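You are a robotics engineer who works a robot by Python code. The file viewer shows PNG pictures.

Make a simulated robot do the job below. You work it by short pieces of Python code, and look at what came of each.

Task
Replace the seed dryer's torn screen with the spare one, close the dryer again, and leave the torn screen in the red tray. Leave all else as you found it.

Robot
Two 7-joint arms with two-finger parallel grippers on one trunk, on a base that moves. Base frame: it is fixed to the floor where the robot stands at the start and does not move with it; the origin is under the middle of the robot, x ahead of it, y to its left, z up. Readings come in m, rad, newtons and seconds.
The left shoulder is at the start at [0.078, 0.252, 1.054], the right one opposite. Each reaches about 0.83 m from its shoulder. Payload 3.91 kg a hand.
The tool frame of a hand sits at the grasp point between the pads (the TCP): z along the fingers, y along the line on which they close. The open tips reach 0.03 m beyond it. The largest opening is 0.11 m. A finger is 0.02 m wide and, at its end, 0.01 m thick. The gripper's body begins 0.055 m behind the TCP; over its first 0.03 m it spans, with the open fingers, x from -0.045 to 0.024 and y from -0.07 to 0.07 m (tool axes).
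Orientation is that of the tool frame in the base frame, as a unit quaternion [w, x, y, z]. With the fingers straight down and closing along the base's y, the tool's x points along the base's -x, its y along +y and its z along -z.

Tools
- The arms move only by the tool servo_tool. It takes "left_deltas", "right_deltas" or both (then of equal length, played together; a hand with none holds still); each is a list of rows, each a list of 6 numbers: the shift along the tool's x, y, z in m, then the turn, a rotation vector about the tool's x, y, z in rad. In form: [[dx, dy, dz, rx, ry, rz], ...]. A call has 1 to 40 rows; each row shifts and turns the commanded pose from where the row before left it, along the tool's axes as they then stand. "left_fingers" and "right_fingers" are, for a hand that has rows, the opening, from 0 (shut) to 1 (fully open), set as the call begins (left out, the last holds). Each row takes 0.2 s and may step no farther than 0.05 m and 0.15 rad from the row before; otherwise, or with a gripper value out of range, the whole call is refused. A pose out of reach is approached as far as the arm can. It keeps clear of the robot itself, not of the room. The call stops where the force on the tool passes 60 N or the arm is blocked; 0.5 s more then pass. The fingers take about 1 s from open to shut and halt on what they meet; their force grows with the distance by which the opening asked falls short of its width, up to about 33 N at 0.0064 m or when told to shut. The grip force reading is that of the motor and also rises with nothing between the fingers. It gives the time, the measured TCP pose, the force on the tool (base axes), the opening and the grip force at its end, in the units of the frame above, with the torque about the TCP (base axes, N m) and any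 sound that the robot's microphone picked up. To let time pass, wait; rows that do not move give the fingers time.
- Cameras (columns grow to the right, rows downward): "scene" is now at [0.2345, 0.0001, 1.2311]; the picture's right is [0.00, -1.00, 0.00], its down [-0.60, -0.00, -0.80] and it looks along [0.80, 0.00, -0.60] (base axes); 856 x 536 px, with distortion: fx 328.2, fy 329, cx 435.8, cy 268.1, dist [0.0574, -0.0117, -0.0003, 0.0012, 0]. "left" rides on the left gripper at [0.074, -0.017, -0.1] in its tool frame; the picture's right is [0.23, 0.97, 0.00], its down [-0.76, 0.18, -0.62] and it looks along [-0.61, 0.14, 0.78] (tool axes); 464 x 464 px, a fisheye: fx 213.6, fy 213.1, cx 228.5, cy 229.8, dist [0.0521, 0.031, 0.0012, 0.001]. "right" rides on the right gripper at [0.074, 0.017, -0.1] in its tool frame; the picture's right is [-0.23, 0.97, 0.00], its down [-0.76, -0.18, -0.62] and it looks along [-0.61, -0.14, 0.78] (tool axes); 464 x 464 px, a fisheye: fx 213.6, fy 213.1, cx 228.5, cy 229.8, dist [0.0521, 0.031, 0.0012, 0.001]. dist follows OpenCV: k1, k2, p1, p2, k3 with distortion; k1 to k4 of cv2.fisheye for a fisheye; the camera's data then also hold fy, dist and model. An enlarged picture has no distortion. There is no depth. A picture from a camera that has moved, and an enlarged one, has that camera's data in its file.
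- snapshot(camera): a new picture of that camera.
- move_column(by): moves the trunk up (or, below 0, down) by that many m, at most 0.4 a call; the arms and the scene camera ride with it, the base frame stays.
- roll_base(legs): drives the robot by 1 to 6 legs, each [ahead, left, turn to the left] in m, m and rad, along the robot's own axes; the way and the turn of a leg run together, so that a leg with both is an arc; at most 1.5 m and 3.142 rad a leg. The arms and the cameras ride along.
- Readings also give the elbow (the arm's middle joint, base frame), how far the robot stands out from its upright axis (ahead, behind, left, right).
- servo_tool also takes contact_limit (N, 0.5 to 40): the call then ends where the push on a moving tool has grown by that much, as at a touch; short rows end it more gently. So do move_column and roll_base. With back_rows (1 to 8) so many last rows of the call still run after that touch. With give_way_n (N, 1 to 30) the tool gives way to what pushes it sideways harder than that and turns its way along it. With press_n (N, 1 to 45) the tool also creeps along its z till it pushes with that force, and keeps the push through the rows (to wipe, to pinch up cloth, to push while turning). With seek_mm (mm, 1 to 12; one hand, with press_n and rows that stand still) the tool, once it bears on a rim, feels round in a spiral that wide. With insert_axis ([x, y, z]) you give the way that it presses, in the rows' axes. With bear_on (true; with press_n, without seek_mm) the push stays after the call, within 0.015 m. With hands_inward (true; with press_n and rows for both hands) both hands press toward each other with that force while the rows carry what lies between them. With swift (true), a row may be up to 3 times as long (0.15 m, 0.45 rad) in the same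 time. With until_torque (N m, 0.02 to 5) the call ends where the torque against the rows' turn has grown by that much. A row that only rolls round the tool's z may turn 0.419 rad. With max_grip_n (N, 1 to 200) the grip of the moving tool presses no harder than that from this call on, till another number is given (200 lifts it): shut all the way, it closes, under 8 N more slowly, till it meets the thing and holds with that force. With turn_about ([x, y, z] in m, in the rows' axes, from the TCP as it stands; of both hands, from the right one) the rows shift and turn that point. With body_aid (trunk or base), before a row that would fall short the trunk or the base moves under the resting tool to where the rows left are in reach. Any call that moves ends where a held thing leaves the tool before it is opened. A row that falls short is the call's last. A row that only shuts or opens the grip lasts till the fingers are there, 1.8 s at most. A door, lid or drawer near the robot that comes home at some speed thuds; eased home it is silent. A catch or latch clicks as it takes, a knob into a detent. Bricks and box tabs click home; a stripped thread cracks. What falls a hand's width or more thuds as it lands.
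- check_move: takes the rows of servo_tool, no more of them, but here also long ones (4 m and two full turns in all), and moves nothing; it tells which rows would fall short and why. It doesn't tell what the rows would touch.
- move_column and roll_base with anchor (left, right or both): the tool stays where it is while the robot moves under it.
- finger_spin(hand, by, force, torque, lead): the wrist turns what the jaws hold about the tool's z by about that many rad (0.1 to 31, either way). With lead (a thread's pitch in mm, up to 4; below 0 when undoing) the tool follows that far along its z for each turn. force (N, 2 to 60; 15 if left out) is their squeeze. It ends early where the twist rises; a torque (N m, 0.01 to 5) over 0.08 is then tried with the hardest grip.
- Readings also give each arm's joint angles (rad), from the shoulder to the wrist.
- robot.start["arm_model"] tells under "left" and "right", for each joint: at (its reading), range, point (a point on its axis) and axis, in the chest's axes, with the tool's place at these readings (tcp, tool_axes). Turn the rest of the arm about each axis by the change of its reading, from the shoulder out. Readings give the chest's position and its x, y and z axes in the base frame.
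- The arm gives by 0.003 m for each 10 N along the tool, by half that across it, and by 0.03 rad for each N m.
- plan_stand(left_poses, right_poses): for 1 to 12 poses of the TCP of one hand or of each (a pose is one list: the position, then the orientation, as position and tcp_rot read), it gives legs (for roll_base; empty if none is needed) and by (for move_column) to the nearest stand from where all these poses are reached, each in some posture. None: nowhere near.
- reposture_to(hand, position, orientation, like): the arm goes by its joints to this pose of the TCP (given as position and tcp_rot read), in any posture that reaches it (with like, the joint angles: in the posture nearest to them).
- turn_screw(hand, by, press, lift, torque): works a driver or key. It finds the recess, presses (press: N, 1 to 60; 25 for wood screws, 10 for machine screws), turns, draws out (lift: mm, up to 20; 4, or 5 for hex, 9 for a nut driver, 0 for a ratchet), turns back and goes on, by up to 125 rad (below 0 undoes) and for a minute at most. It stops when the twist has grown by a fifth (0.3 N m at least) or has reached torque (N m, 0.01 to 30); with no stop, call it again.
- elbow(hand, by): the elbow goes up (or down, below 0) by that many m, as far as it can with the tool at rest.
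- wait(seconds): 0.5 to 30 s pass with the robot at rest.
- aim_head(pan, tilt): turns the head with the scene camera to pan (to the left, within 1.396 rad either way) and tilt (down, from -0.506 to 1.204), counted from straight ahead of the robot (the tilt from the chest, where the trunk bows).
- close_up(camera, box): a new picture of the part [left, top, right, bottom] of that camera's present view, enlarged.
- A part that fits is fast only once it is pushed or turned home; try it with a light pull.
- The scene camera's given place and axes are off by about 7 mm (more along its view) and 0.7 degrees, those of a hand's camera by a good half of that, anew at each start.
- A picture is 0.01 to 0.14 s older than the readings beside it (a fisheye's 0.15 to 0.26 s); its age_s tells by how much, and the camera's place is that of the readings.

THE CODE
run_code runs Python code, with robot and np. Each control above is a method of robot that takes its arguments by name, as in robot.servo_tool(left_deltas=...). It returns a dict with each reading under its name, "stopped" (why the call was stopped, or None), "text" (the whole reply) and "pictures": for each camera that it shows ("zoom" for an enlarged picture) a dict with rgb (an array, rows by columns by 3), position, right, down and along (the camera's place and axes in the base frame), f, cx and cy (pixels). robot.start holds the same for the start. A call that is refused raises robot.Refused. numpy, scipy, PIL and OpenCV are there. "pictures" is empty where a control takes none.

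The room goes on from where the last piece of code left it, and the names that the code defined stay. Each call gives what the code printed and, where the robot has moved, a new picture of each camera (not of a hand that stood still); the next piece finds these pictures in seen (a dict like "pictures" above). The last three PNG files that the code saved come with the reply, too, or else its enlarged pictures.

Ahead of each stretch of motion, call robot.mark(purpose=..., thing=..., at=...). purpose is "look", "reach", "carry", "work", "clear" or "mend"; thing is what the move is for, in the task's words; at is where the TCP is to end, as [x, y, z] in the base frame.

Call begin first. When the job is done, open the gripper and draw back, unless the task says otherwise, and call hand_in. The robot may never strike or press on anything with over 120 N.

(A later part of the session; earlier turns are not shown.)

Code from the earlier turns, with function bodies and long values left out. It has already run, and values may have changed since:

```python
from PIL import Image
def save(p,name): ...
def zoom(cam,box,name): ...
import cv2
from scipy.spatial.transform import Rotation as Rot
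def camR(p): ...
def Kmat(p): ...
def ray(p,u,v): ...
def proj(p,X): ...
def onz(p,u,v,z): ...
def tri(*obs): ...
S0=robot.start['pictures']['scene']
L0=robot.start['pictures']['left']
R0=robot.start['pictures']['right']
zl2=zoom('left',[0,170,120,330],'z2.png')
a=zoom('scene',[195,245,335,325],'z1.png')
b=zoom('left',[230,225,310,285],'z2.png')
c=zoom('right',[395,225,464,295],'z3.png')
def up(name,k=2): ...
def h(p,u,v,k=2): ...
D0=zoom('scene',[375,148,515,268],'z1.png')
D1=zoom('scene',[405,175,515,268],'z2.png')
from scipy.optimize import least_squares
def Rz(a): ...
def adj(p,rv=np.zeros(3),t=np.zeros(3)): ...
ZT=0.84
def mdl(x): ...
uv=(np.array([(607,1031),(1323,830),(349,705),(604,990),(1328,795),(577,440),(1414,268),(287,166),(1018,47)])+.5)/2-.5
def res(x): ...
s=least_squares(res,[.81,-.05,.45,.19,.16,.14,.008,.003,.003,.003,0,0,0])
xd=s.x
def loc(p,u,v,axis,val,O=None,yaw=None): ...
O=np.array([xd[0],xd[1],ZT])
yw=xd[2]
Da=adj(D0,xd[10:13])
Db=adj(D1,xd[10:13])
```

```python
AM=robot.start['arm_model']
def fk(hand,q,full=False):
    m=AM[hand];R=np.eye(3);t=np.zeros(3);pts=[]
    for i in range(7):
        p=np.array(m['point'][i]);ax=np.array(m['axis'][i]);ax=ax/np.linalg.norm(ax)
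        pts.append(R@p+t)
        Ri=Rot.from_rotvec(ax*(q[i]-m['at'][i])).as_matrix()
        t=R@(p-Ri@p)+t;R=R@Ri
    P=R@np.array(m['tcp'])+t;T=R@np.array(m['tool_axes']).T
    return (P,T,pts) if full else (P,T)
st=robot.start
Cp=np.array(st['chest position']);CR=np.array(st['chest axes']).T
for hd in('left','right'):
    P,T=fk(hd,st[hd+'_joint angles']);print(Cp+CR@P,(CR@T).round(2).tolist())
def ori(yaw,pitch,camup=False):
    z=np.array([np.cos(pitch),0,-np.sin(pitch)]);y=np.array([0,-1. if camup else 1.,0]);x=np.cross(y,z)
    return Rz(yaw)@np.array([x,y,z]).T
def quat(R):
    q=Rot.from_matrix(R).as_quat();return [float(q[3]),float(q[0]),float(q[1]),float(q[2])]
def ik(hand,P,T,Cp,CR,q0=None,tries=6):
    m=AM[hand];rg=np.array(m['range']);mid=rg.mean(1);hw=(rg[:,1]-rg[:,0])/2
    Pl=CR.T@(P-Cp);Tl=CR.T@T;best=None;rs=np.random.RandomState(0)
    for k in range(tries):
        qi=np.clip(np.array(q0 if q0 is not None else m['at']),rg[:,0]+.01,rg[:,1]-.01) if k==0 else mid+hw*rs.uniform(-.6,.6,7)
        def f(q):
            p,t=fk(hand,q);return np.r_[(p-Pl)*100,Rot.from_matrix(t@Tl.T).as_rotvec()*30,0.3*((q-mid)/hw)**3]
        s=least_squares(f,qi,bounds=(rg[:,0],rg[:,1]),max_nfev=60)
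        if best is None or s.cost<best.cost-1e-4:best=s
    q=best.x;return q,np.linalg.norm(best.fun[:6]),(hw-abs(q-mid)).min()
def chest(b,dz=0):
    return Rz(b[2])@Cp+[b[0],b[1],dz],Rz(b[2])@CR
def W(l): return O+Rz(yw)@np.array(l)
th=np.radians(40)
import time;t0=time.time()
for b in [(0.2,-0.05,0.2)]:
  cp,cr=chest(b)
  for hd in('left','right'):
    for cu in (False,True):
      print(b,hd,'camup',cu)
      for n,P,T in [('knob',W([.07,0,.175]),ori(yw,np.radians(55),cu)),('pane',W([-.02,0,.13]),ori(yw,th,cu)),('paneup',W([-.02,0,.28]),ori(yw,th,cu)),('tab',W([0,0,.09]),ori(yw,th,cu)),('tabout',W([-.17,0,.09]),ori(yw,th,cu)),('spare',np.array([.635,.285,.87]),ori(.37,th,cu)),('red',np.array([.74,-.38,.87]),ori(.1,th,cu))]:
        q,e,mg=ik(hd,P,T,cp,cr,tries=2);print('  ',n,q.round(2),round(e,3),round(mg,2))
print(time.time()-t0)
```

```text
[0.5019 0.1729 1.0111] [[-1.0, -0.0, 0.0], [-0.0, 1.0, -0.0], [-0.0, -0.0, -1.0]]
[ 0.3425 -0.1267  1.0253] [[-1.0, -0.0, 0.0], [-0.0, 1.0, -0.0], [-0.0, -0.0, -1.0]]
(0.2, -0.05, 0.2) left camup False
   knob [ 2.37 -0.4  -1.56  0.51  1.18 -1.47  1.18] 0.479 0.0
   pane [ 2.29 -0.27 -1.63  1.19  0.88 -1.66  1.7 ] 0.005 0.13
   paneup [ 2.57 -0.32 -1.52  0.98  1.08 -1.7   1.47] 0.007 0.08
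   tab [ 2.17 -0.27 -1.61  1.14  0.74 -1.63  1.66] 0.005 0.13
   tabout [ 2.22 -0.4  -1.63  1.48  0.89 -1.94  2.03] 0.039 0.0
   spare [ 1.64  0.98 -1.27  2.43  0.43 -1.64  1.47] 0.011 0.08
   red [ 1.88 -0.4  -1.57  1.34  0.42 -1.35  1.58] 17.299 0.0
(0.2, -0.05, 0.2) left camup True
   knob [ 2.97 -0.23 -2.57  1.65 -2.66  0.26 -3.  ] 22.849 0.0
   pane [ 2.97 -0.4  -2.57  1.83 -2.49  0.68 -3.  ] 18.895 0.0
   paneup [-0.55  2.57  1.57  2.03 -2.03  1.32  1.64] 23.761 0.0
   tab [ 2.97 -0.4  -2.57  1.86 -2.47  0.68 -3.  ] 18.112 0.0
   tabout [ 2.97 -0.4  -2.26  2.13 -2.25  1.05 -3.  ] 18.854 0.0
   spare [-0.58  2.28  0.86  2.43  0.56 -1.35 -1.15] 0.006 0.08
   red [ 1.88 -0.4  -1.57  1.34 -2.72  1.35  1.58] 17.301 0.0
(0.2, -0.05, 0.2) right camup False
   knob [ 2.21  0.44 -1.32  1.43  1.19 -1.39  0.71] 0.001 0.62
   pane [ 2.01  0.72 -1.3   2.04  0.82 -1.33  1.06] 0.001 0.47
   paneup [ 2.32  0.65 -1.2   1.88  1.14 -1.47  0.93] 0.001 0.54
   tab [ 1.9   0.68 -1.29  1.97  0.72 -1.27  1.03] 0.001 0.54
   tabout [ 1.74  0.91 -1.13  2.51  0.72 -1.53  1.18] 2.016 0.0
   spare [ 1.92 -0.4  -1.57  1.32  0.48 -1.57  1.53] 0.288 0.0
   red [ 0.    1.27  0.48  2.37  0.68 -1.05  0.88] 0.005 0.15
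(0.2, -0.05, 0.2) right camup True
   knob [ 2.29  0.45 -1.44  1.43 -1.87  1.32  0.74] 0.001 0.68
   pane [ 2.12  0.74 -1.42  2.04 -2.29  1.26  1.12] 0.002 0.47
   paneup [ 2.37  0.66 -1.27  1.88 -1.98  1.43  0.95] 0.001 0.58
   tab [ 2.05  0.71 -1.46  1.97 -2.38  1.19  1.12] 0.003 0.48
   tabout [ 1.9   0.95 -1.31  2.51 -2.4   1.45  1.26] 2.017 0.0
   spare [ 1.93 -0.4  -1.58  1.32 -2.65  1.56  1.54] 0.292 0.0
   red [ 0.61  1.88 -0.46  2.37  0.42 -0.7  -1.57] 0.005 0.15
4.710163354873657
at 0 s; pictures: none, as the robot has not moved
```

```python
def poses(opt,cu=False):
    scr=[('tab',W([0,0,.09]),ori(yw,th,cu)),('tabout',W([-.16,0,.09]),ori(yw,th,cu)),('spare',np.array([.635,.285,.87]),ori(.37,th,cu)),('red',np.array([.74,-.385,.87]),ori(.2 if opt=='A' else -.1,th,cu))]
    pn=[('pane',W([-.02,0,.13]),ori(yw,th,cu)),('paneup',W([-.02,0,.28]),ori(yw,th,cu))]
    kn=[('knob',W([.07,0,.175]),ori(yw,np.radians(55),cu))]
    return {'right':scr+kn,'left':pn} if opt=='A' else {'left':scr,'right':pn+kn}
out=[]
t0=time.time()
for opt in 'AB':
  for hdg in (0.2,0.45,0.7):
    for ah in (0.58,0.65,0.72):
      for lf in ((-0.2,-0.13,-0.06) if opt=='A' else (0.0,0.08,0.16)):
        bp=O[:2]-(Rz(hdg)@[ah,lf,0])[:2];b=(bp[0],bp[1],hdg);cp,cr=chest(b,0.08);mm=[]
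        for hd,ps in poses(opt).items():
            for n,P,T in ps:
                q,e,mg=ik(hd,P,T,cp,cr,tries=1);mm.append((round(mg-e/30,2),n))
        out.append((min(mm)[0],opt,np.round(b,3),ah,lf,sorted(mm)[:3]))
out.sort(key=lambda x:-x[0])
for o in out[:16]:print(o)
print(time.time()-t0)
```

```text
(np.float64(0.14), 'B', array([ 0.274, -0.405,  0.45 ]), 0.65, 0.08, [(np.float64(0.14), 'knob'), (np.float64(0.18), 'red'), (np.float64(0.26), 'tabout')])
(np.float64(0.07), 'B', array([ 0.337, -0.374,  0.45 ]), 0.58, 0.08, [(np.float64(0.07), 'tabout'), (np.float64(0.16), 'red'), (np.float64(0.31), 'tab')])
(np.float64(0.07), 'B', array([ 0.381, -0.424,  0.7  ]), 0.58, 0.0, [(np.float64(0.07), 'red'), (np.float64(0.1), 'tabout'), (np.float64(0.3), 'tab')])
(np.float64(0.06), 'B', array([ 0.288, -0.322,  0.2  ]), 0.58, 0.16, [(np.float64(0.06), 'knob'), (np.float64(0.08), 'spare'), (np.float64(0.09), 'tabout')])
(np.float64(0.06), 'B', array([ 0.176, -0.363,  0.45 ]), 0.72, 0.0, [(np.float64(0.06), 'red'), (np.float64(0.07), 'knob'), (np.float64(0.41), 'tabout')])
(np.float64(0.05), 'B', array([ 0.204, -0.258,  0.2  ]), 0.65, 0.08, [(np.float64(0.05), 'red'), (np.float64(0.17), 'spare'), (np.float64(0.18), 'knob')])
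(np.float64(0.03), 'B', array([ 0.24 , -0.333,  0.45 ]), 0.65, 0.0, [(np.float64(0.03), 'red'), (np.float64(0.37), 'spare'), (np.float64(0.42), 'tab')])
(np.float64(-0.0), 'A', array([ 0.162, -0.052,  0.2  ]), 0.65, -0.13, [(np.float64(-0.0), 'spare'), (np.float64(0.05), 'pane'), (np.float64(0.05), 'paneup')])
(np.float64(-0.0), 'B', array([ 0.303, -0.302,  0.45 ]), 0.58, 0.0, [(np.float64(-0.0), 'red'), (np.float64(0.26), 'spare'), (np.float64(0.27), 'tabout')])
(np.float64(-0.01), 'B', array([ 0.272, -0.244,  0.2  ]), 0.58, 0.08, [(np.float64(-0.01), 'spare'), (np.float64(0.01), 'red'), (np.float64(0.28), 'tabout')])
(np.float64(-0.01), 'B', array([ 0.328, -0.469,  0.7  ]), 0.65, 0.0, [(np.float64(-0.01), 'spare'), (np.float64(0.1), 'red'), (np.float64(0.23), 'tabout')])
(np.float64(-0.04), 'A', array([ 0.153, -0.153,  0.45 ]), 0.65, -0.2, [(np.float64(-0.04), 'paneup'), (np.float64(-0.03), 'pane'), (np.float64(-0.03), 'spare')])
(np.float64(-0.05), 'B', array([ 0.433, -0.485,  0.7  ]), 0.58, 0.08, [(np.float64(-0.05), 'spare'), (np.float64(-0.04), 'tabout'), (np.float64(0.0), 'red')])
(np.float64(-0.07), 'A', array([ 0.093, -0.066,  0.2  ]), 0.72, -0.13, [(np.float64(-0.07), 'paneup'), (np.float64(-0.06), 'pane'), (np.float64(-0.05), 'spare')])
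(np.float64(-0.07), 'B', array([ 0.372, -0.446,  0.45 ]), 0.58, 0.16, [(np.float64(-0.07), 'tabout'), (np.float64(0.02), 'knob'), (np.float64(0.11), 'red')])
(np.float64(-0.1), 'A', array([0.217, 0.031, 0.2  ]), 0.58, -0.2, [(np.float64(-0.1), 'paneup'), (np.float64(-0.1), 'tabout'), (np.float64(-0.09), 'pane')])
26.84619927406311
at 0 s; pictures: none, as the robot has not moved
```

```python
def topview(p,z,xr=(0.0,1.2),yr=(-1.2,0.8),s=700):
    ys=np.linspace(yr[1],yr[0],int((yr[1]-yr[0])*s));xs=np.linspace(xr[1],xr[0],int((xr[1]-xr[0])*s))
    Y,X=np.meshgrid(ys,xs);P=np.c_[X.ravel(),Y.ravel(),np.full(X.size,z)]
    c=(P-np.array(p['position']))@camR(p);r=np.hypot(c[:,0],c[:,1])+1e-9;m=p.get('model')
    if m=='fisheye':
        t=np.arctan2(r,c[:,2]);k=p['dist'];td=t*(1+k[0]*t**2+k[1]*t**4+k[2]*t**6+k[3]*t**8);n=c[:,:2]*(td/r)[:,None]
    else:
        n=c[:,:2]/c[:,2:];r2=(n**2).sum(1)
        if m: k=p['dist'];n=n*(1+k[0]*r2+k[1]*r2**2)[:,None]
        n[(c[:,2]<=0)|(r2>3)]=99
    u=(n[:,0]*p['f']+p['cx']).reshape(X.shape).astype('f4');v=(n[:,1]*p.get('fy',p['f'])+p['cy']).reshape(X.shape).astype('f4')
    im=cv2.remap(p['rgb'],u,v,cv2.INTER_CUBIC)
    for x in np.arange(np.ceil(xr[0]*10)/10,xr[1],.1):
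        j=int((xr[1]-x)*s);cv2.line(im,(0,j),(im.shape[1],j),(255,255,0),1);cv2.putText(im,'%.1f'%x,(2,j-2),0,.45,(255,255,255))
    for y in np.arange(np.ceil(yr[0]*10)/10,yr[1],.1):
        j=int((yr[1]-y)*s);cv2.line(im,(j,0),(j,im.shape[0]),(255,255,0),1);cv2.putText(im,'%.1f'%y,(j+2,14),0,.45,(255,255,255))
    return im
Image.fromarray(topview(S0,0.84,(0.3,1.2),(-0.9,0.8))).save('z1.png')
Image.fromarray(R0['rgb'][::-1,::-1]).resize((1160,1160),Image.BICUBIC).save('z2.png')
Image.fromarray(L0['rgb'][::-1,::-1]).resize((1160,1160),Image.BICUBIC).save('z3.png')
```

```text
at 0 s; pictures: z1.png, z2.png, z3.png
```

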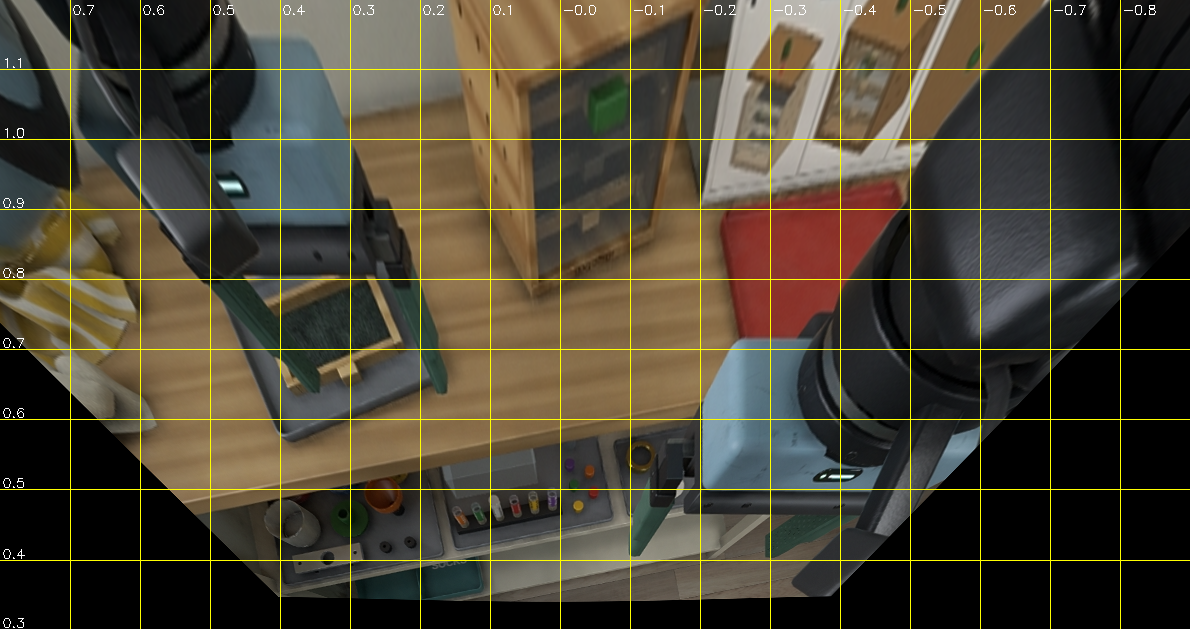

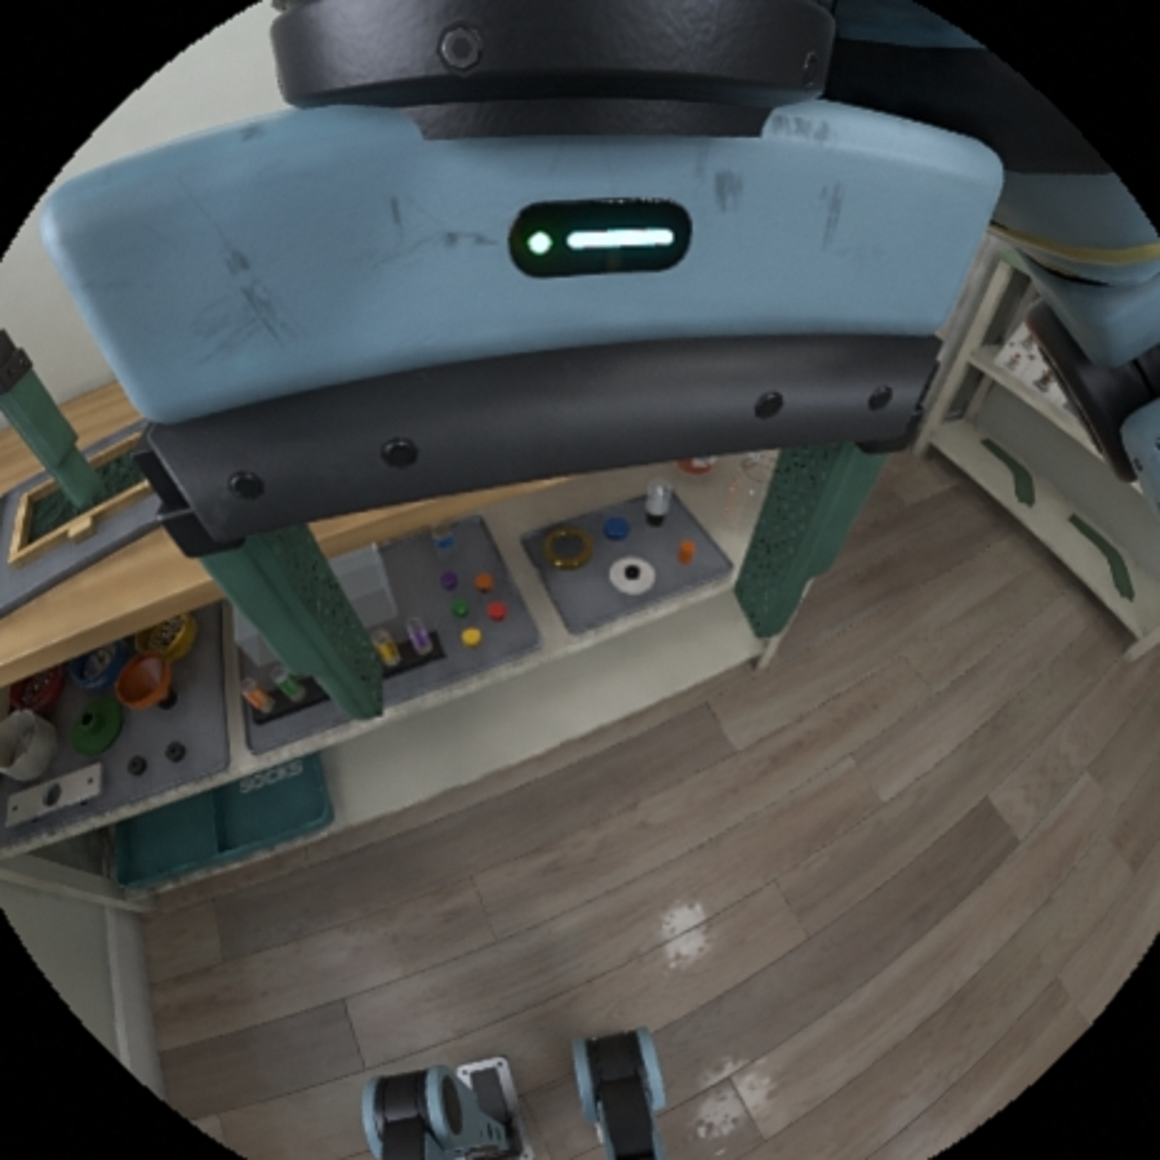

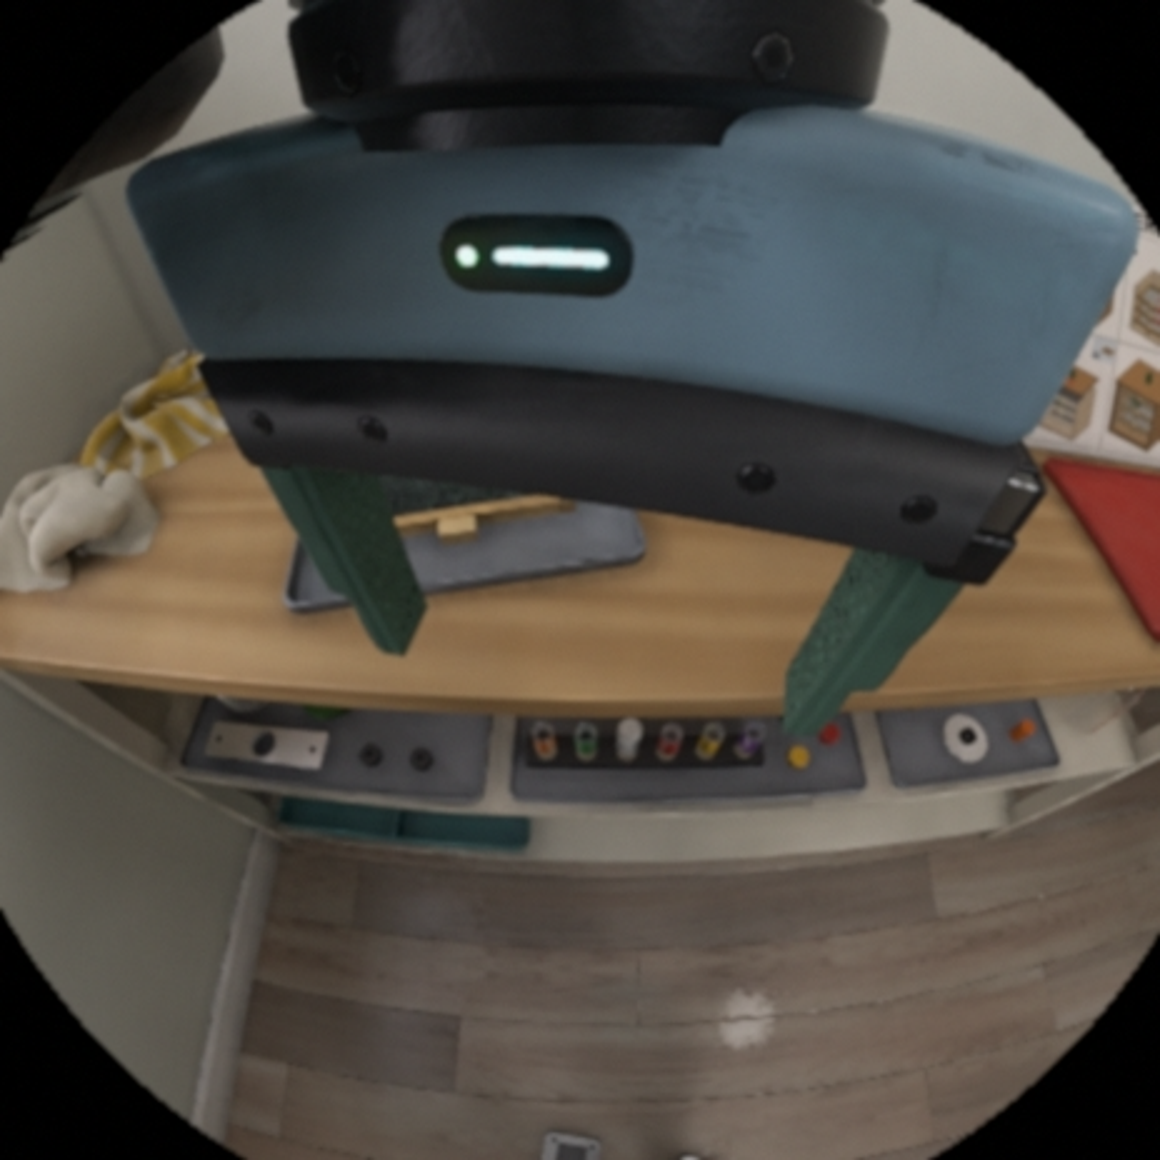

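```python
print('shelf right',onz(R0,12,202,0),onz(R0,97,282,0),'bench leg',onz(R0,159,197,0))
print('red',onz(zl2,68,103,.853),onz(zl2,245,286,.853),onz(S0,538,232,.853),onz(S0,641,221,.853))
def pl(P,T): return [float(x) for x in P]+quat(T)
for ry in (0.1,-0.1,-0.3):
    Lp=[pl(W([0,0,.09]),ori(yw,th,True)),pl(W([-.16,0,.09]),ori(yw,th,True)),pl([.645,.295,.87],ori(.37,th,True)),pl(np.array([.80,-.375,.87])-Rz(ry)@[.09,0,0],ori(ry,th,True))]
    Rp=[pl(W([-.02,0,.13]),ori(yw,th)),pl(W([-.02,0,.28]),ori(yw,th)),pl(W([.07,0,.175]),ori(yw+.2,np.radians(50))),pl(W([.07,0,.23]),ori(yw+.2,np.radians(50)))]
    print(ry,robot.plan_stand(left_poses=Lp,right_poses=Rp)['text'])
out=[]
for hdg in (0.2,0.3,0.4):
  for bx in (0.18,0.22,0.26):
    for by in (-0.28,-0.33,-0.38):
        b=(bx,by,hdg);cp,cr=chest(b,0.08);mm=[]
        ps={'left':[('tab',W([0,0,.09]),ori(yw,th)),('tabout',W([-.16,0,.09]),ori(yw,th)),('spare',np.array([.645,.295,.87]),ori(.37,th)),('red',np.array([.712,-.36,.87]),ori(-.15,th))],
            'right':[('pane',W([-.02,0,.13]),ori(yw,th)),('paneup',W([-.02,0,.28]),ori(yw,th)),('knob',W([.07,0,.175]),ori(yw+.25,np.radians(50)))]}
        for hd,pp in ps.items():
            for n,P,T in pp:
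                q,e,mg=ik(hd,P,T,cp,cr,tries=1);mm.append((round(float(mg-e/30),2),n))
        out.append((min(mm)[0],b,sorted(mm)[:4]))
out.sort(key=lambda x:-x[0])
for o in out[:10]:print(o)
```

```text
shelf right [ 0.4652 -1.9533  0.    ] [ 1.4921 -1.7234  0.    ] bench leg [ 0.7918 -0.674   0.    ]
red [ 0.6687 -0.2367  0.853 ] [ 0.8819 -0.2037  0.853 ] [ 0.8725 -0.2269  0.853 ] [ 0.9196 -0.4722  0.853 ]
0.1 legs: [[0.375, -0.375, 0.0], [0.0, 0.0, 0.524]]
by: 0.1
-0.1 legs: [[0.375, -0.375, 0.0], [0.0, 0.0, 0.524]]
by: 0.1
-0.3 legs: [[0.3, -0.225, 0.0], [0.0, 0.0, 0.262]]
by: 0.0
(0.21, (0.22, -0.28, 0.2), [(0.21, 'red'), (0.23, 'spare'), (0.26, 'knob'), (0.36, 'tabout')])
(0.21, (0.22, -0.33, 0.3), [(0.21, 'red'), (0.24, 'knob'), (0.37, 'spare'), (0.38, 'tabout')])
(0.2, (0.26, -0.33, 0.3), [(0.2, 'red'), (0.25, 'tabout'), (0.31, 'knob'), (0.34, 'spare')])
(0.18, (0.22, -0.38, 0.4), [(0.18, 'red'), (0.2, 'knob'), (0.38, 'tabout'), (0.4, 'tab')])
(0.17, (0.22, -0.33, 0.4), [(0.17, 'red'), (0.4, 'spare'), (0.43, 'tab'), (0.45, 'knob')])
(0.17, (0.26, -0.33, 0.4), [(0.17, 'red'), (0.33, 'tabout'), (0.37, 'spare'), (0.4, 'tab')])
(0.16, (0.26, -0.38, 0.4), [(0.16, 'red'), (0.28, 'tabout'), (0.29, 'knob'), (0.36, 'tab')])
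(0.14, (0.18, -0.33, 0.4), [(0.14, 'red'), (0.37, 'knob'), (0.43, 'spare'), (0.45, 'tabout')])
(0.12, (0.22, -0.28, 0.3), [(0.12, 'red'), (0.24, 'spare'), (0.4, 'tabout'), (0.44, 'tab')])
(0.11, (0.26, -0.33, 0.2), [(0.11, 'knob'), (0.16, 'tabout'), (0.19, 'spare'), (0.22, 'red')])
at 0 s; pictures: scene
```

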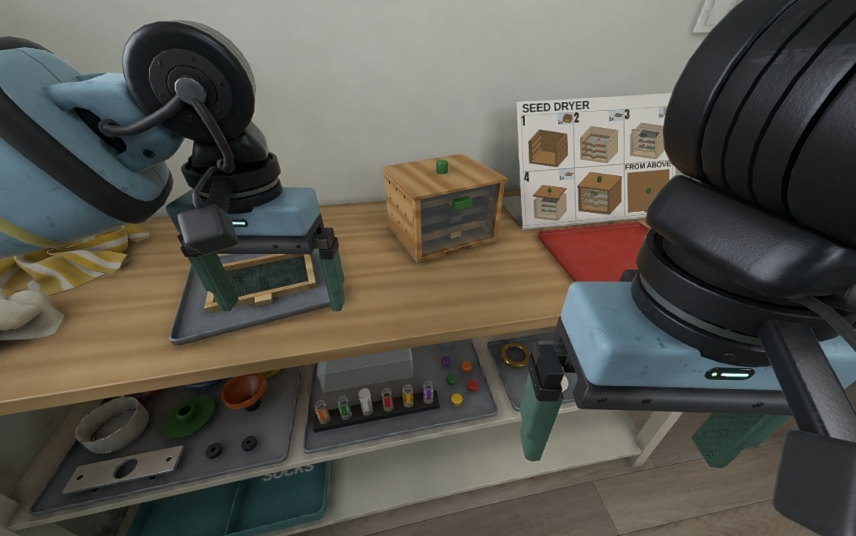

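```python
robot.mark(purpose='reach',thing='seed dryer lid',at=[float(x) for x in W([.07,0,.175])])
r=robot.move_column(by=0.08);print(r['text'])
```

```text
time: 1.5
left_position: [0.5033, 0.173, 1.0887]
left_tcp_rot: [-0.002, -0.001, 1.0, -0.001]
left_contact_force: [0.0, -0.4, -0.3]
left_wrist_torque: [-0.05, -0.02, 0.02]
left_gripper_width: 0.11
left_gripper_force: 0.1
left_joint angles: [2.056, 0.579, -1.133, 1.696, -1.501, 2.011, -2.007]
left_elbow: [0.3598, 0.4136, 1.1462]
right_position: [0.3441, -0.1275, 1.1028]
right_tcp_rot: [-0.001, 0.0, 1.0, 0.0]
right_contact_force: [0.4, -0.1, 0.1]
right_wrist_torque: [0.01, -0.02, 0.01]
right_gripper_width: 0.11
right_gripper_force: 0.1
right_joint angles: [2.072, 0.541, -1.019, 2.196, -1.197, 2.005, -1.398]
right_elbow: [0.3629, -0.4001, 1.1552]
trunk travel left (down, up): [-0.396, 0.118]
robot x, y, heading: [0.0017, 0.0044, -0.001]
stands out: [0.552, 0.293, 0.488, 0.476]
chest position: [0.0474, 0.0, 1.1405]
chest axes: [[0.889, 0.0, -0.4579], [0.0, 1.0, 0.0], [0.4579, 0.0, 0.889]]
head pan, tilt: [0.002, 0.644]
at 2 s; pictures: scene, right, left
```

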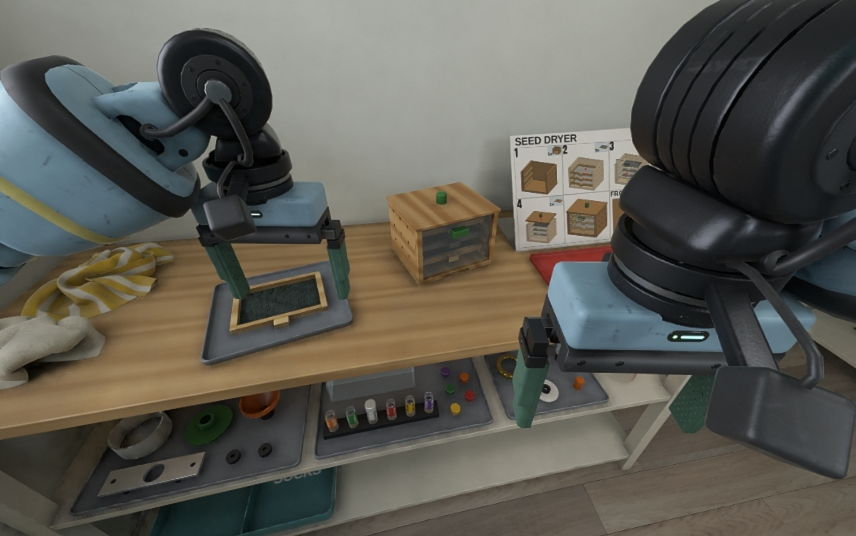

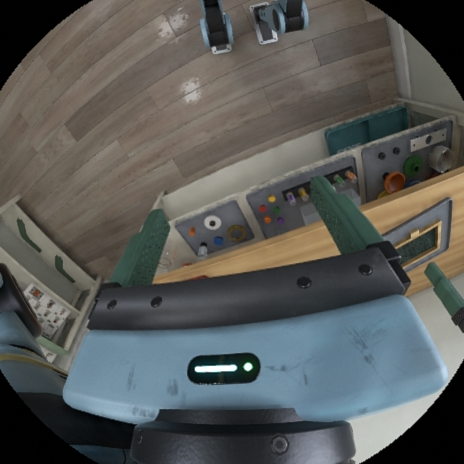

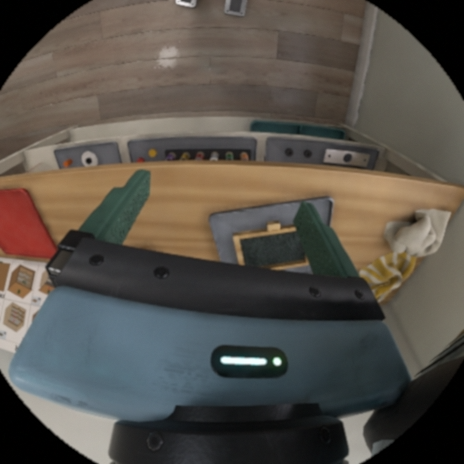

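```python
S1,L1,R1=seen['scene'],seen['left'],seen['right']
D2=zoom('scene',[378,175,510,290],'z1.png');up('z1.png')
P2=zoom('scene',[205,258,350,345],'z2.png');up('z2.png')
PL1=zoom('left',[225,205,315,285],'pl1.png');up('pl1.png')
PR1=zoom('right',[380,200,460,280],'pr1.png');up('pr1.png')
im=Image.new('RGB',(1856,928));im.paste(Image.open('pl1.png'),(0,0));im.paste(Image.open('pr1.png'),(928,0));im.save('z3.png')
for n in('z1.png','z2.png','z3.png'): Image.open(n).copy().save(n)
t_=0.35;V=np.array([[np.sin(t_),-(1-np.cos(t_))],[1-np.cos(t_),np.sin(t_)]])/t_
al=np.linalg.solve(V,[0.265,-0.34])
r=robot.roll_base(legs=[[float(al[0]),float(al[1]),t_]]);print(r['text'])
```

```text
time: 5.5
left_position: [0.6728, -0.0051, 1.0898]
left_tcp_rot: [-0.001, -0.175, 0.985, 0.0]
left_contact_force: [-0.6, -0.2, 0.1]
left_wrist_torque: [0.04, 0.01, 0.0]
left_gripper_width: 0.11
left_gripper_force: 0.1
left_joint angles: [2.058, 0.579, -1.133, 1.696, -1.499, 2.011, -2.005]
left_elbow: [0.456, 0.1679, 1.1454]
right_position: [0.6254, -0.3405, 1.1045]
right_tcp_rot: [0.0, -0.173, 0.985, 0.0]
right_contact_force: [-0.6, -0.8, 0.1]
right_wrist_torque: [0.01, -0.01, 0.03]
right_gripper_width: 0.11
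right_gripper_force: 0.2
right_joint angles: [2.073, 0.539, -1.018, 2.194, -1.196, 2.007, -1.396]
right_elbow: [0.7399, -0.5907, 1.1563]
trunk travel left (down, up): [-0.395, 0.119]
robot x, y, heading: [0.2581, -0.3419, 0.348]
stands out: [0.551, 0.293, 0.489, 0.476]
chest position: [0.3038, -0.3227, 1.1409]
chest axes: [[0.8354, 0.3046, -0.4575], [-0.3426, 0.9395, -0.0002], [0.4298, 0.1569, 0.8892]]
head pan, tilt: [0.002, 0.644]
at 6 s; pictures: scene, right, left, z1.png, z2.png, z3.png
```

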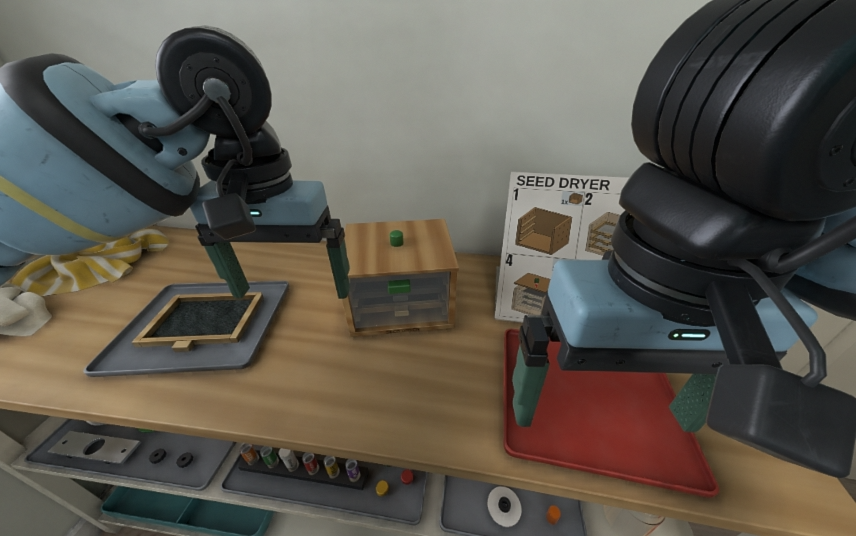

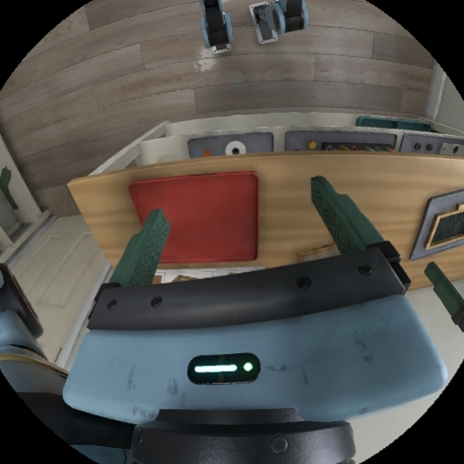

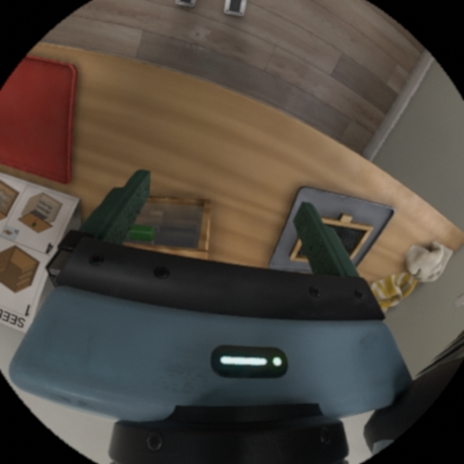

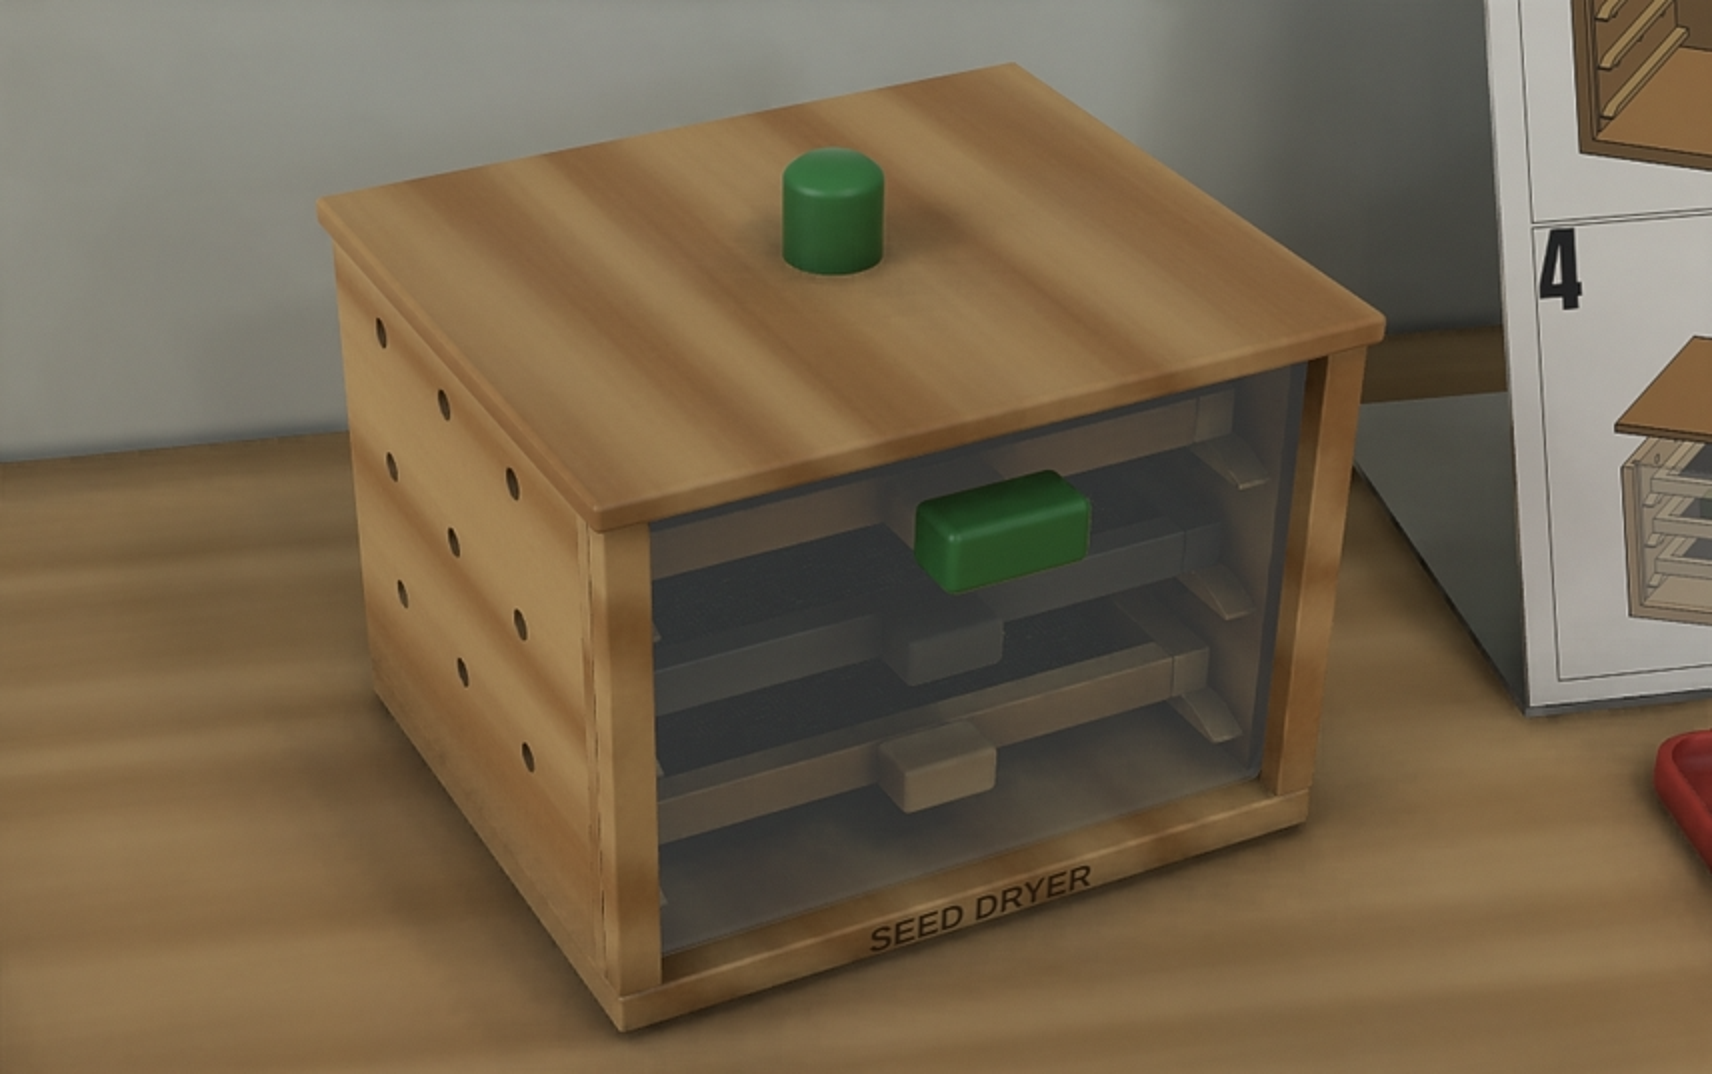

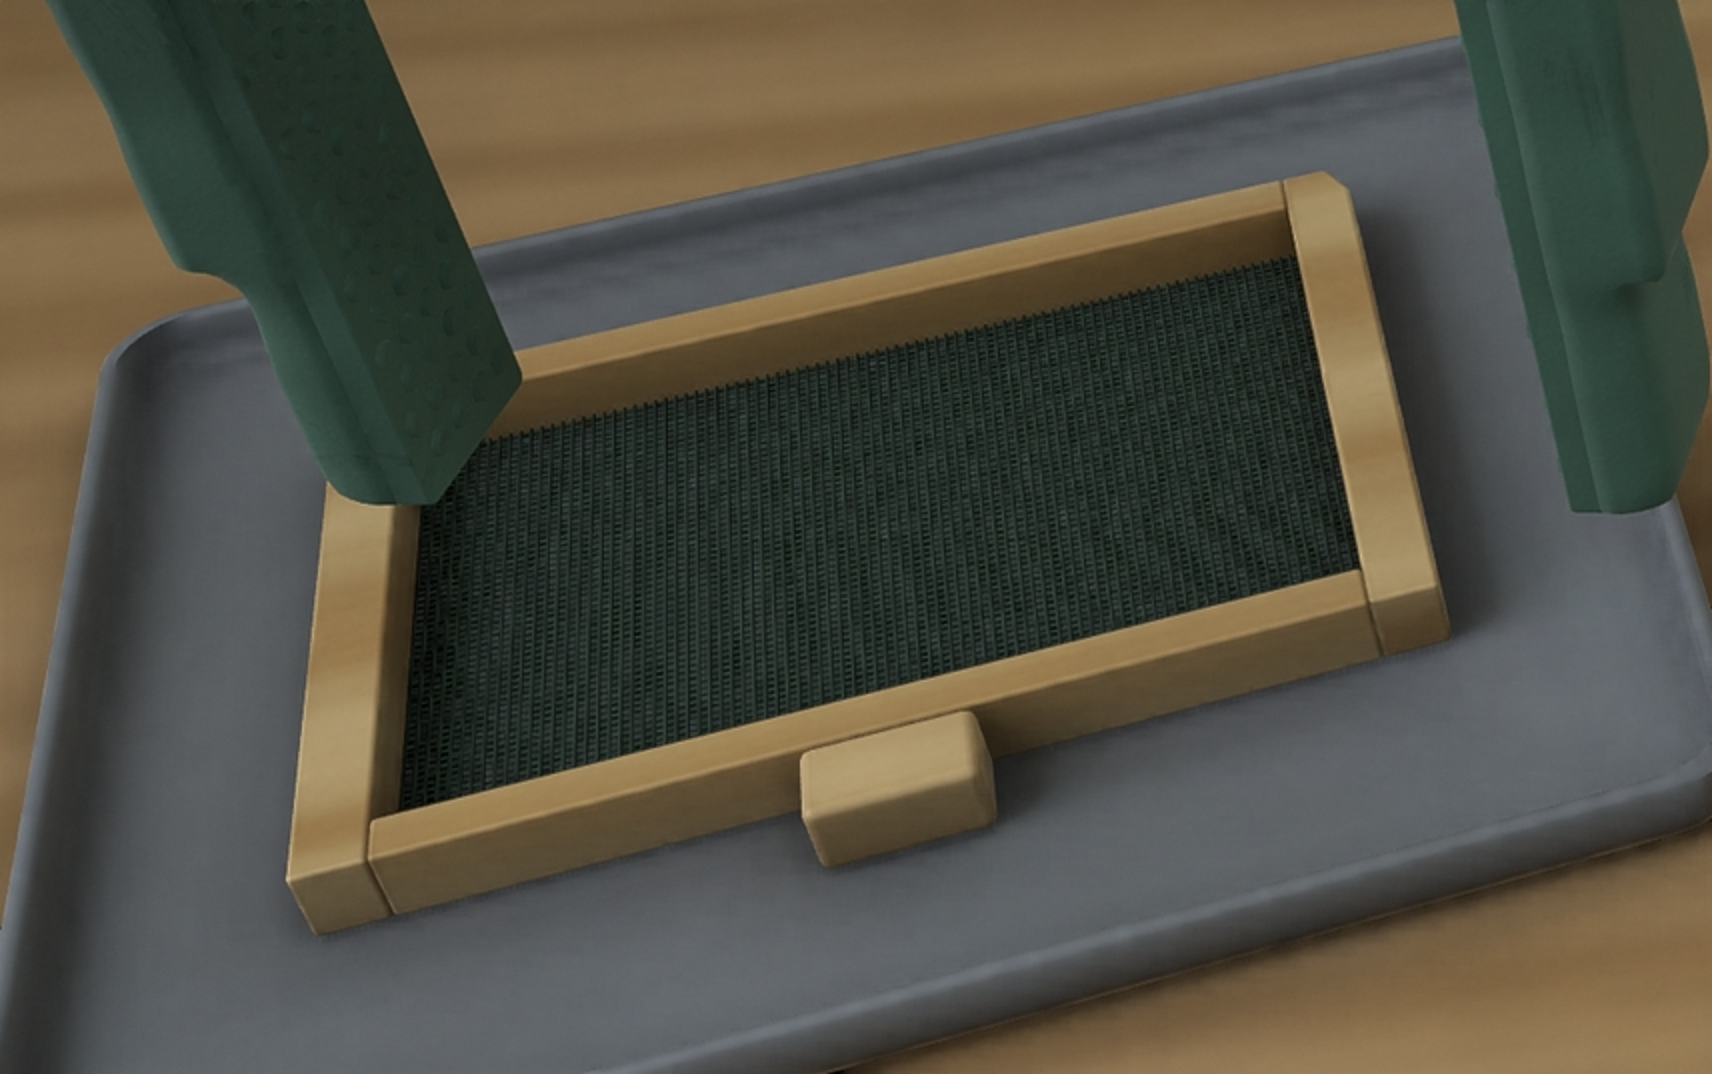

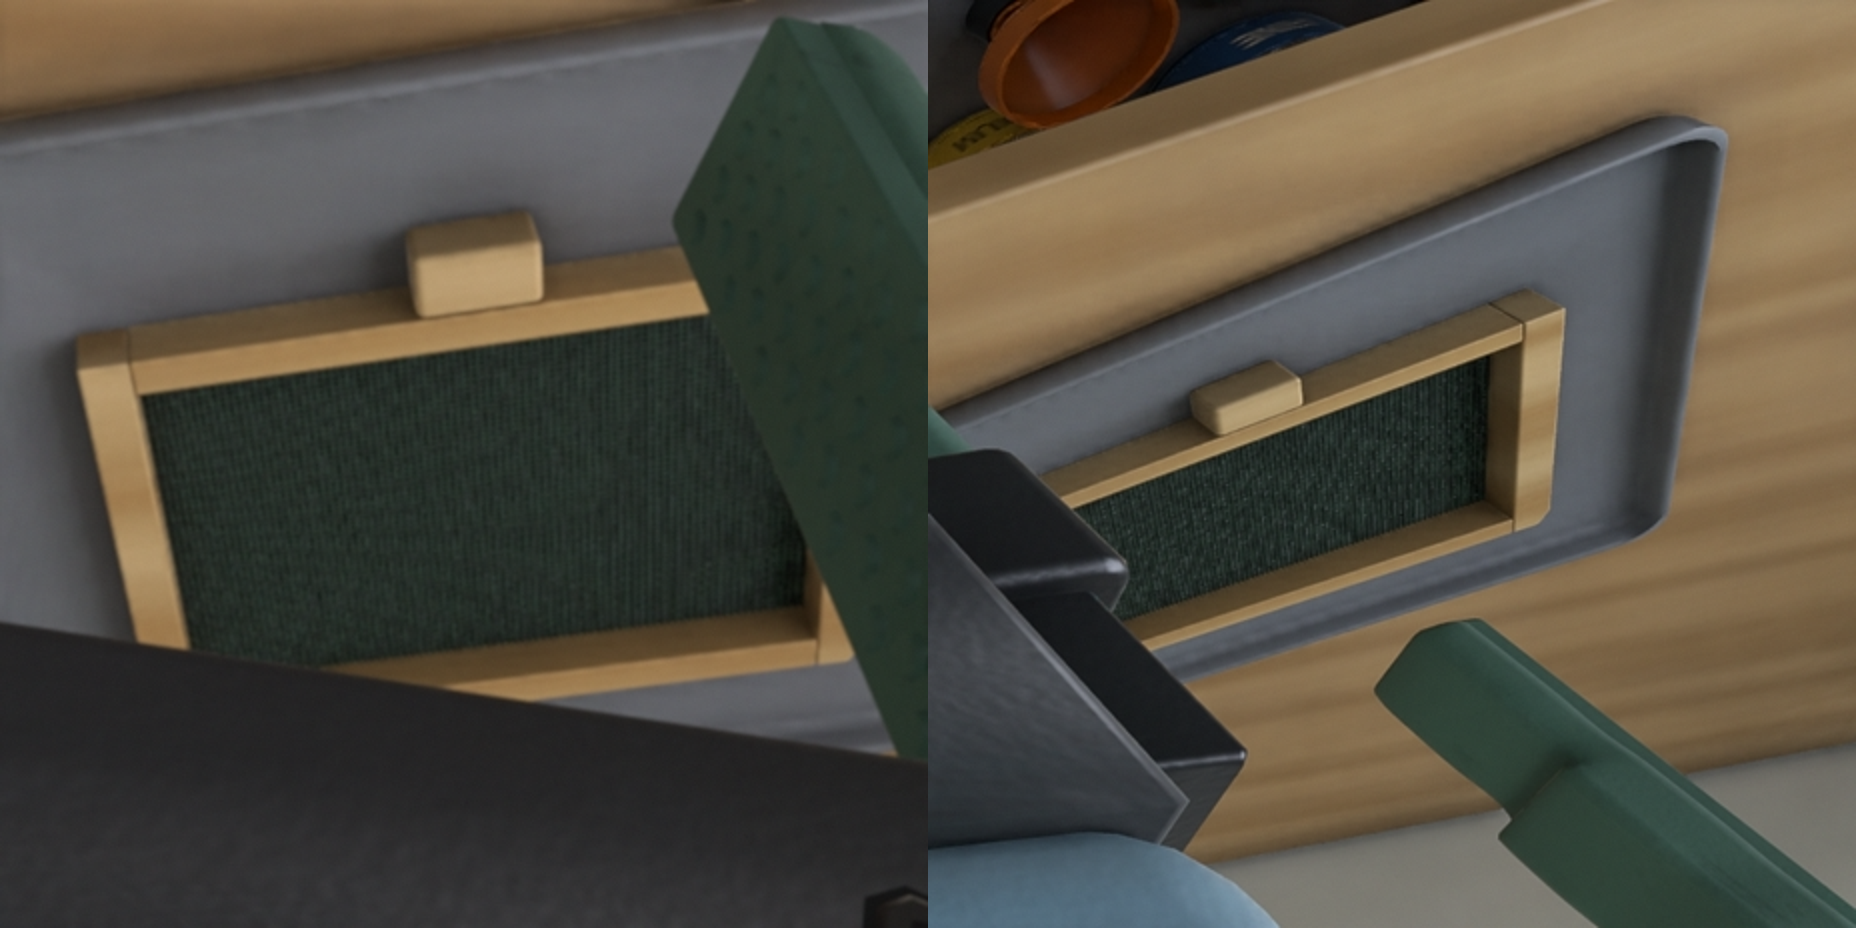

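```python
S2,L2,R2=seen['scene'],seen['left'],seen['right'];r2=r
def pair(ps,name,k=2):
    ims=[Image.fromarray(p['rgb']) for p in ps];ims=[i.resize((i.width*k,i.height*k),Image.BICUBIC) for i in ims]
    im=Image.new('RGB',(sum(i.width for i in ims),max(i.height for i in ims)));x=0
    for i in ims: im.paste(i,(x,0));x+=i.width
    im.save(name)
def cz(cam,box): return robot.close_up(camera=cam,box=[int(round(b)) for b in box])['pictures']['zoom']
D3=cz('scene',[330,212,470,345]);pair([D3],'z1.png')
P3=cz('scene',[122,280,275,360]);pair([P3],'z2.png')
DL2=cz('left',[115,180,225,275]);PL2=cz('left',[283,195,383,275]);pair([DL2,PL2],'z3.png')
```

```text
at 6 s; pictures: z1.png, z2.png, z3.png
```

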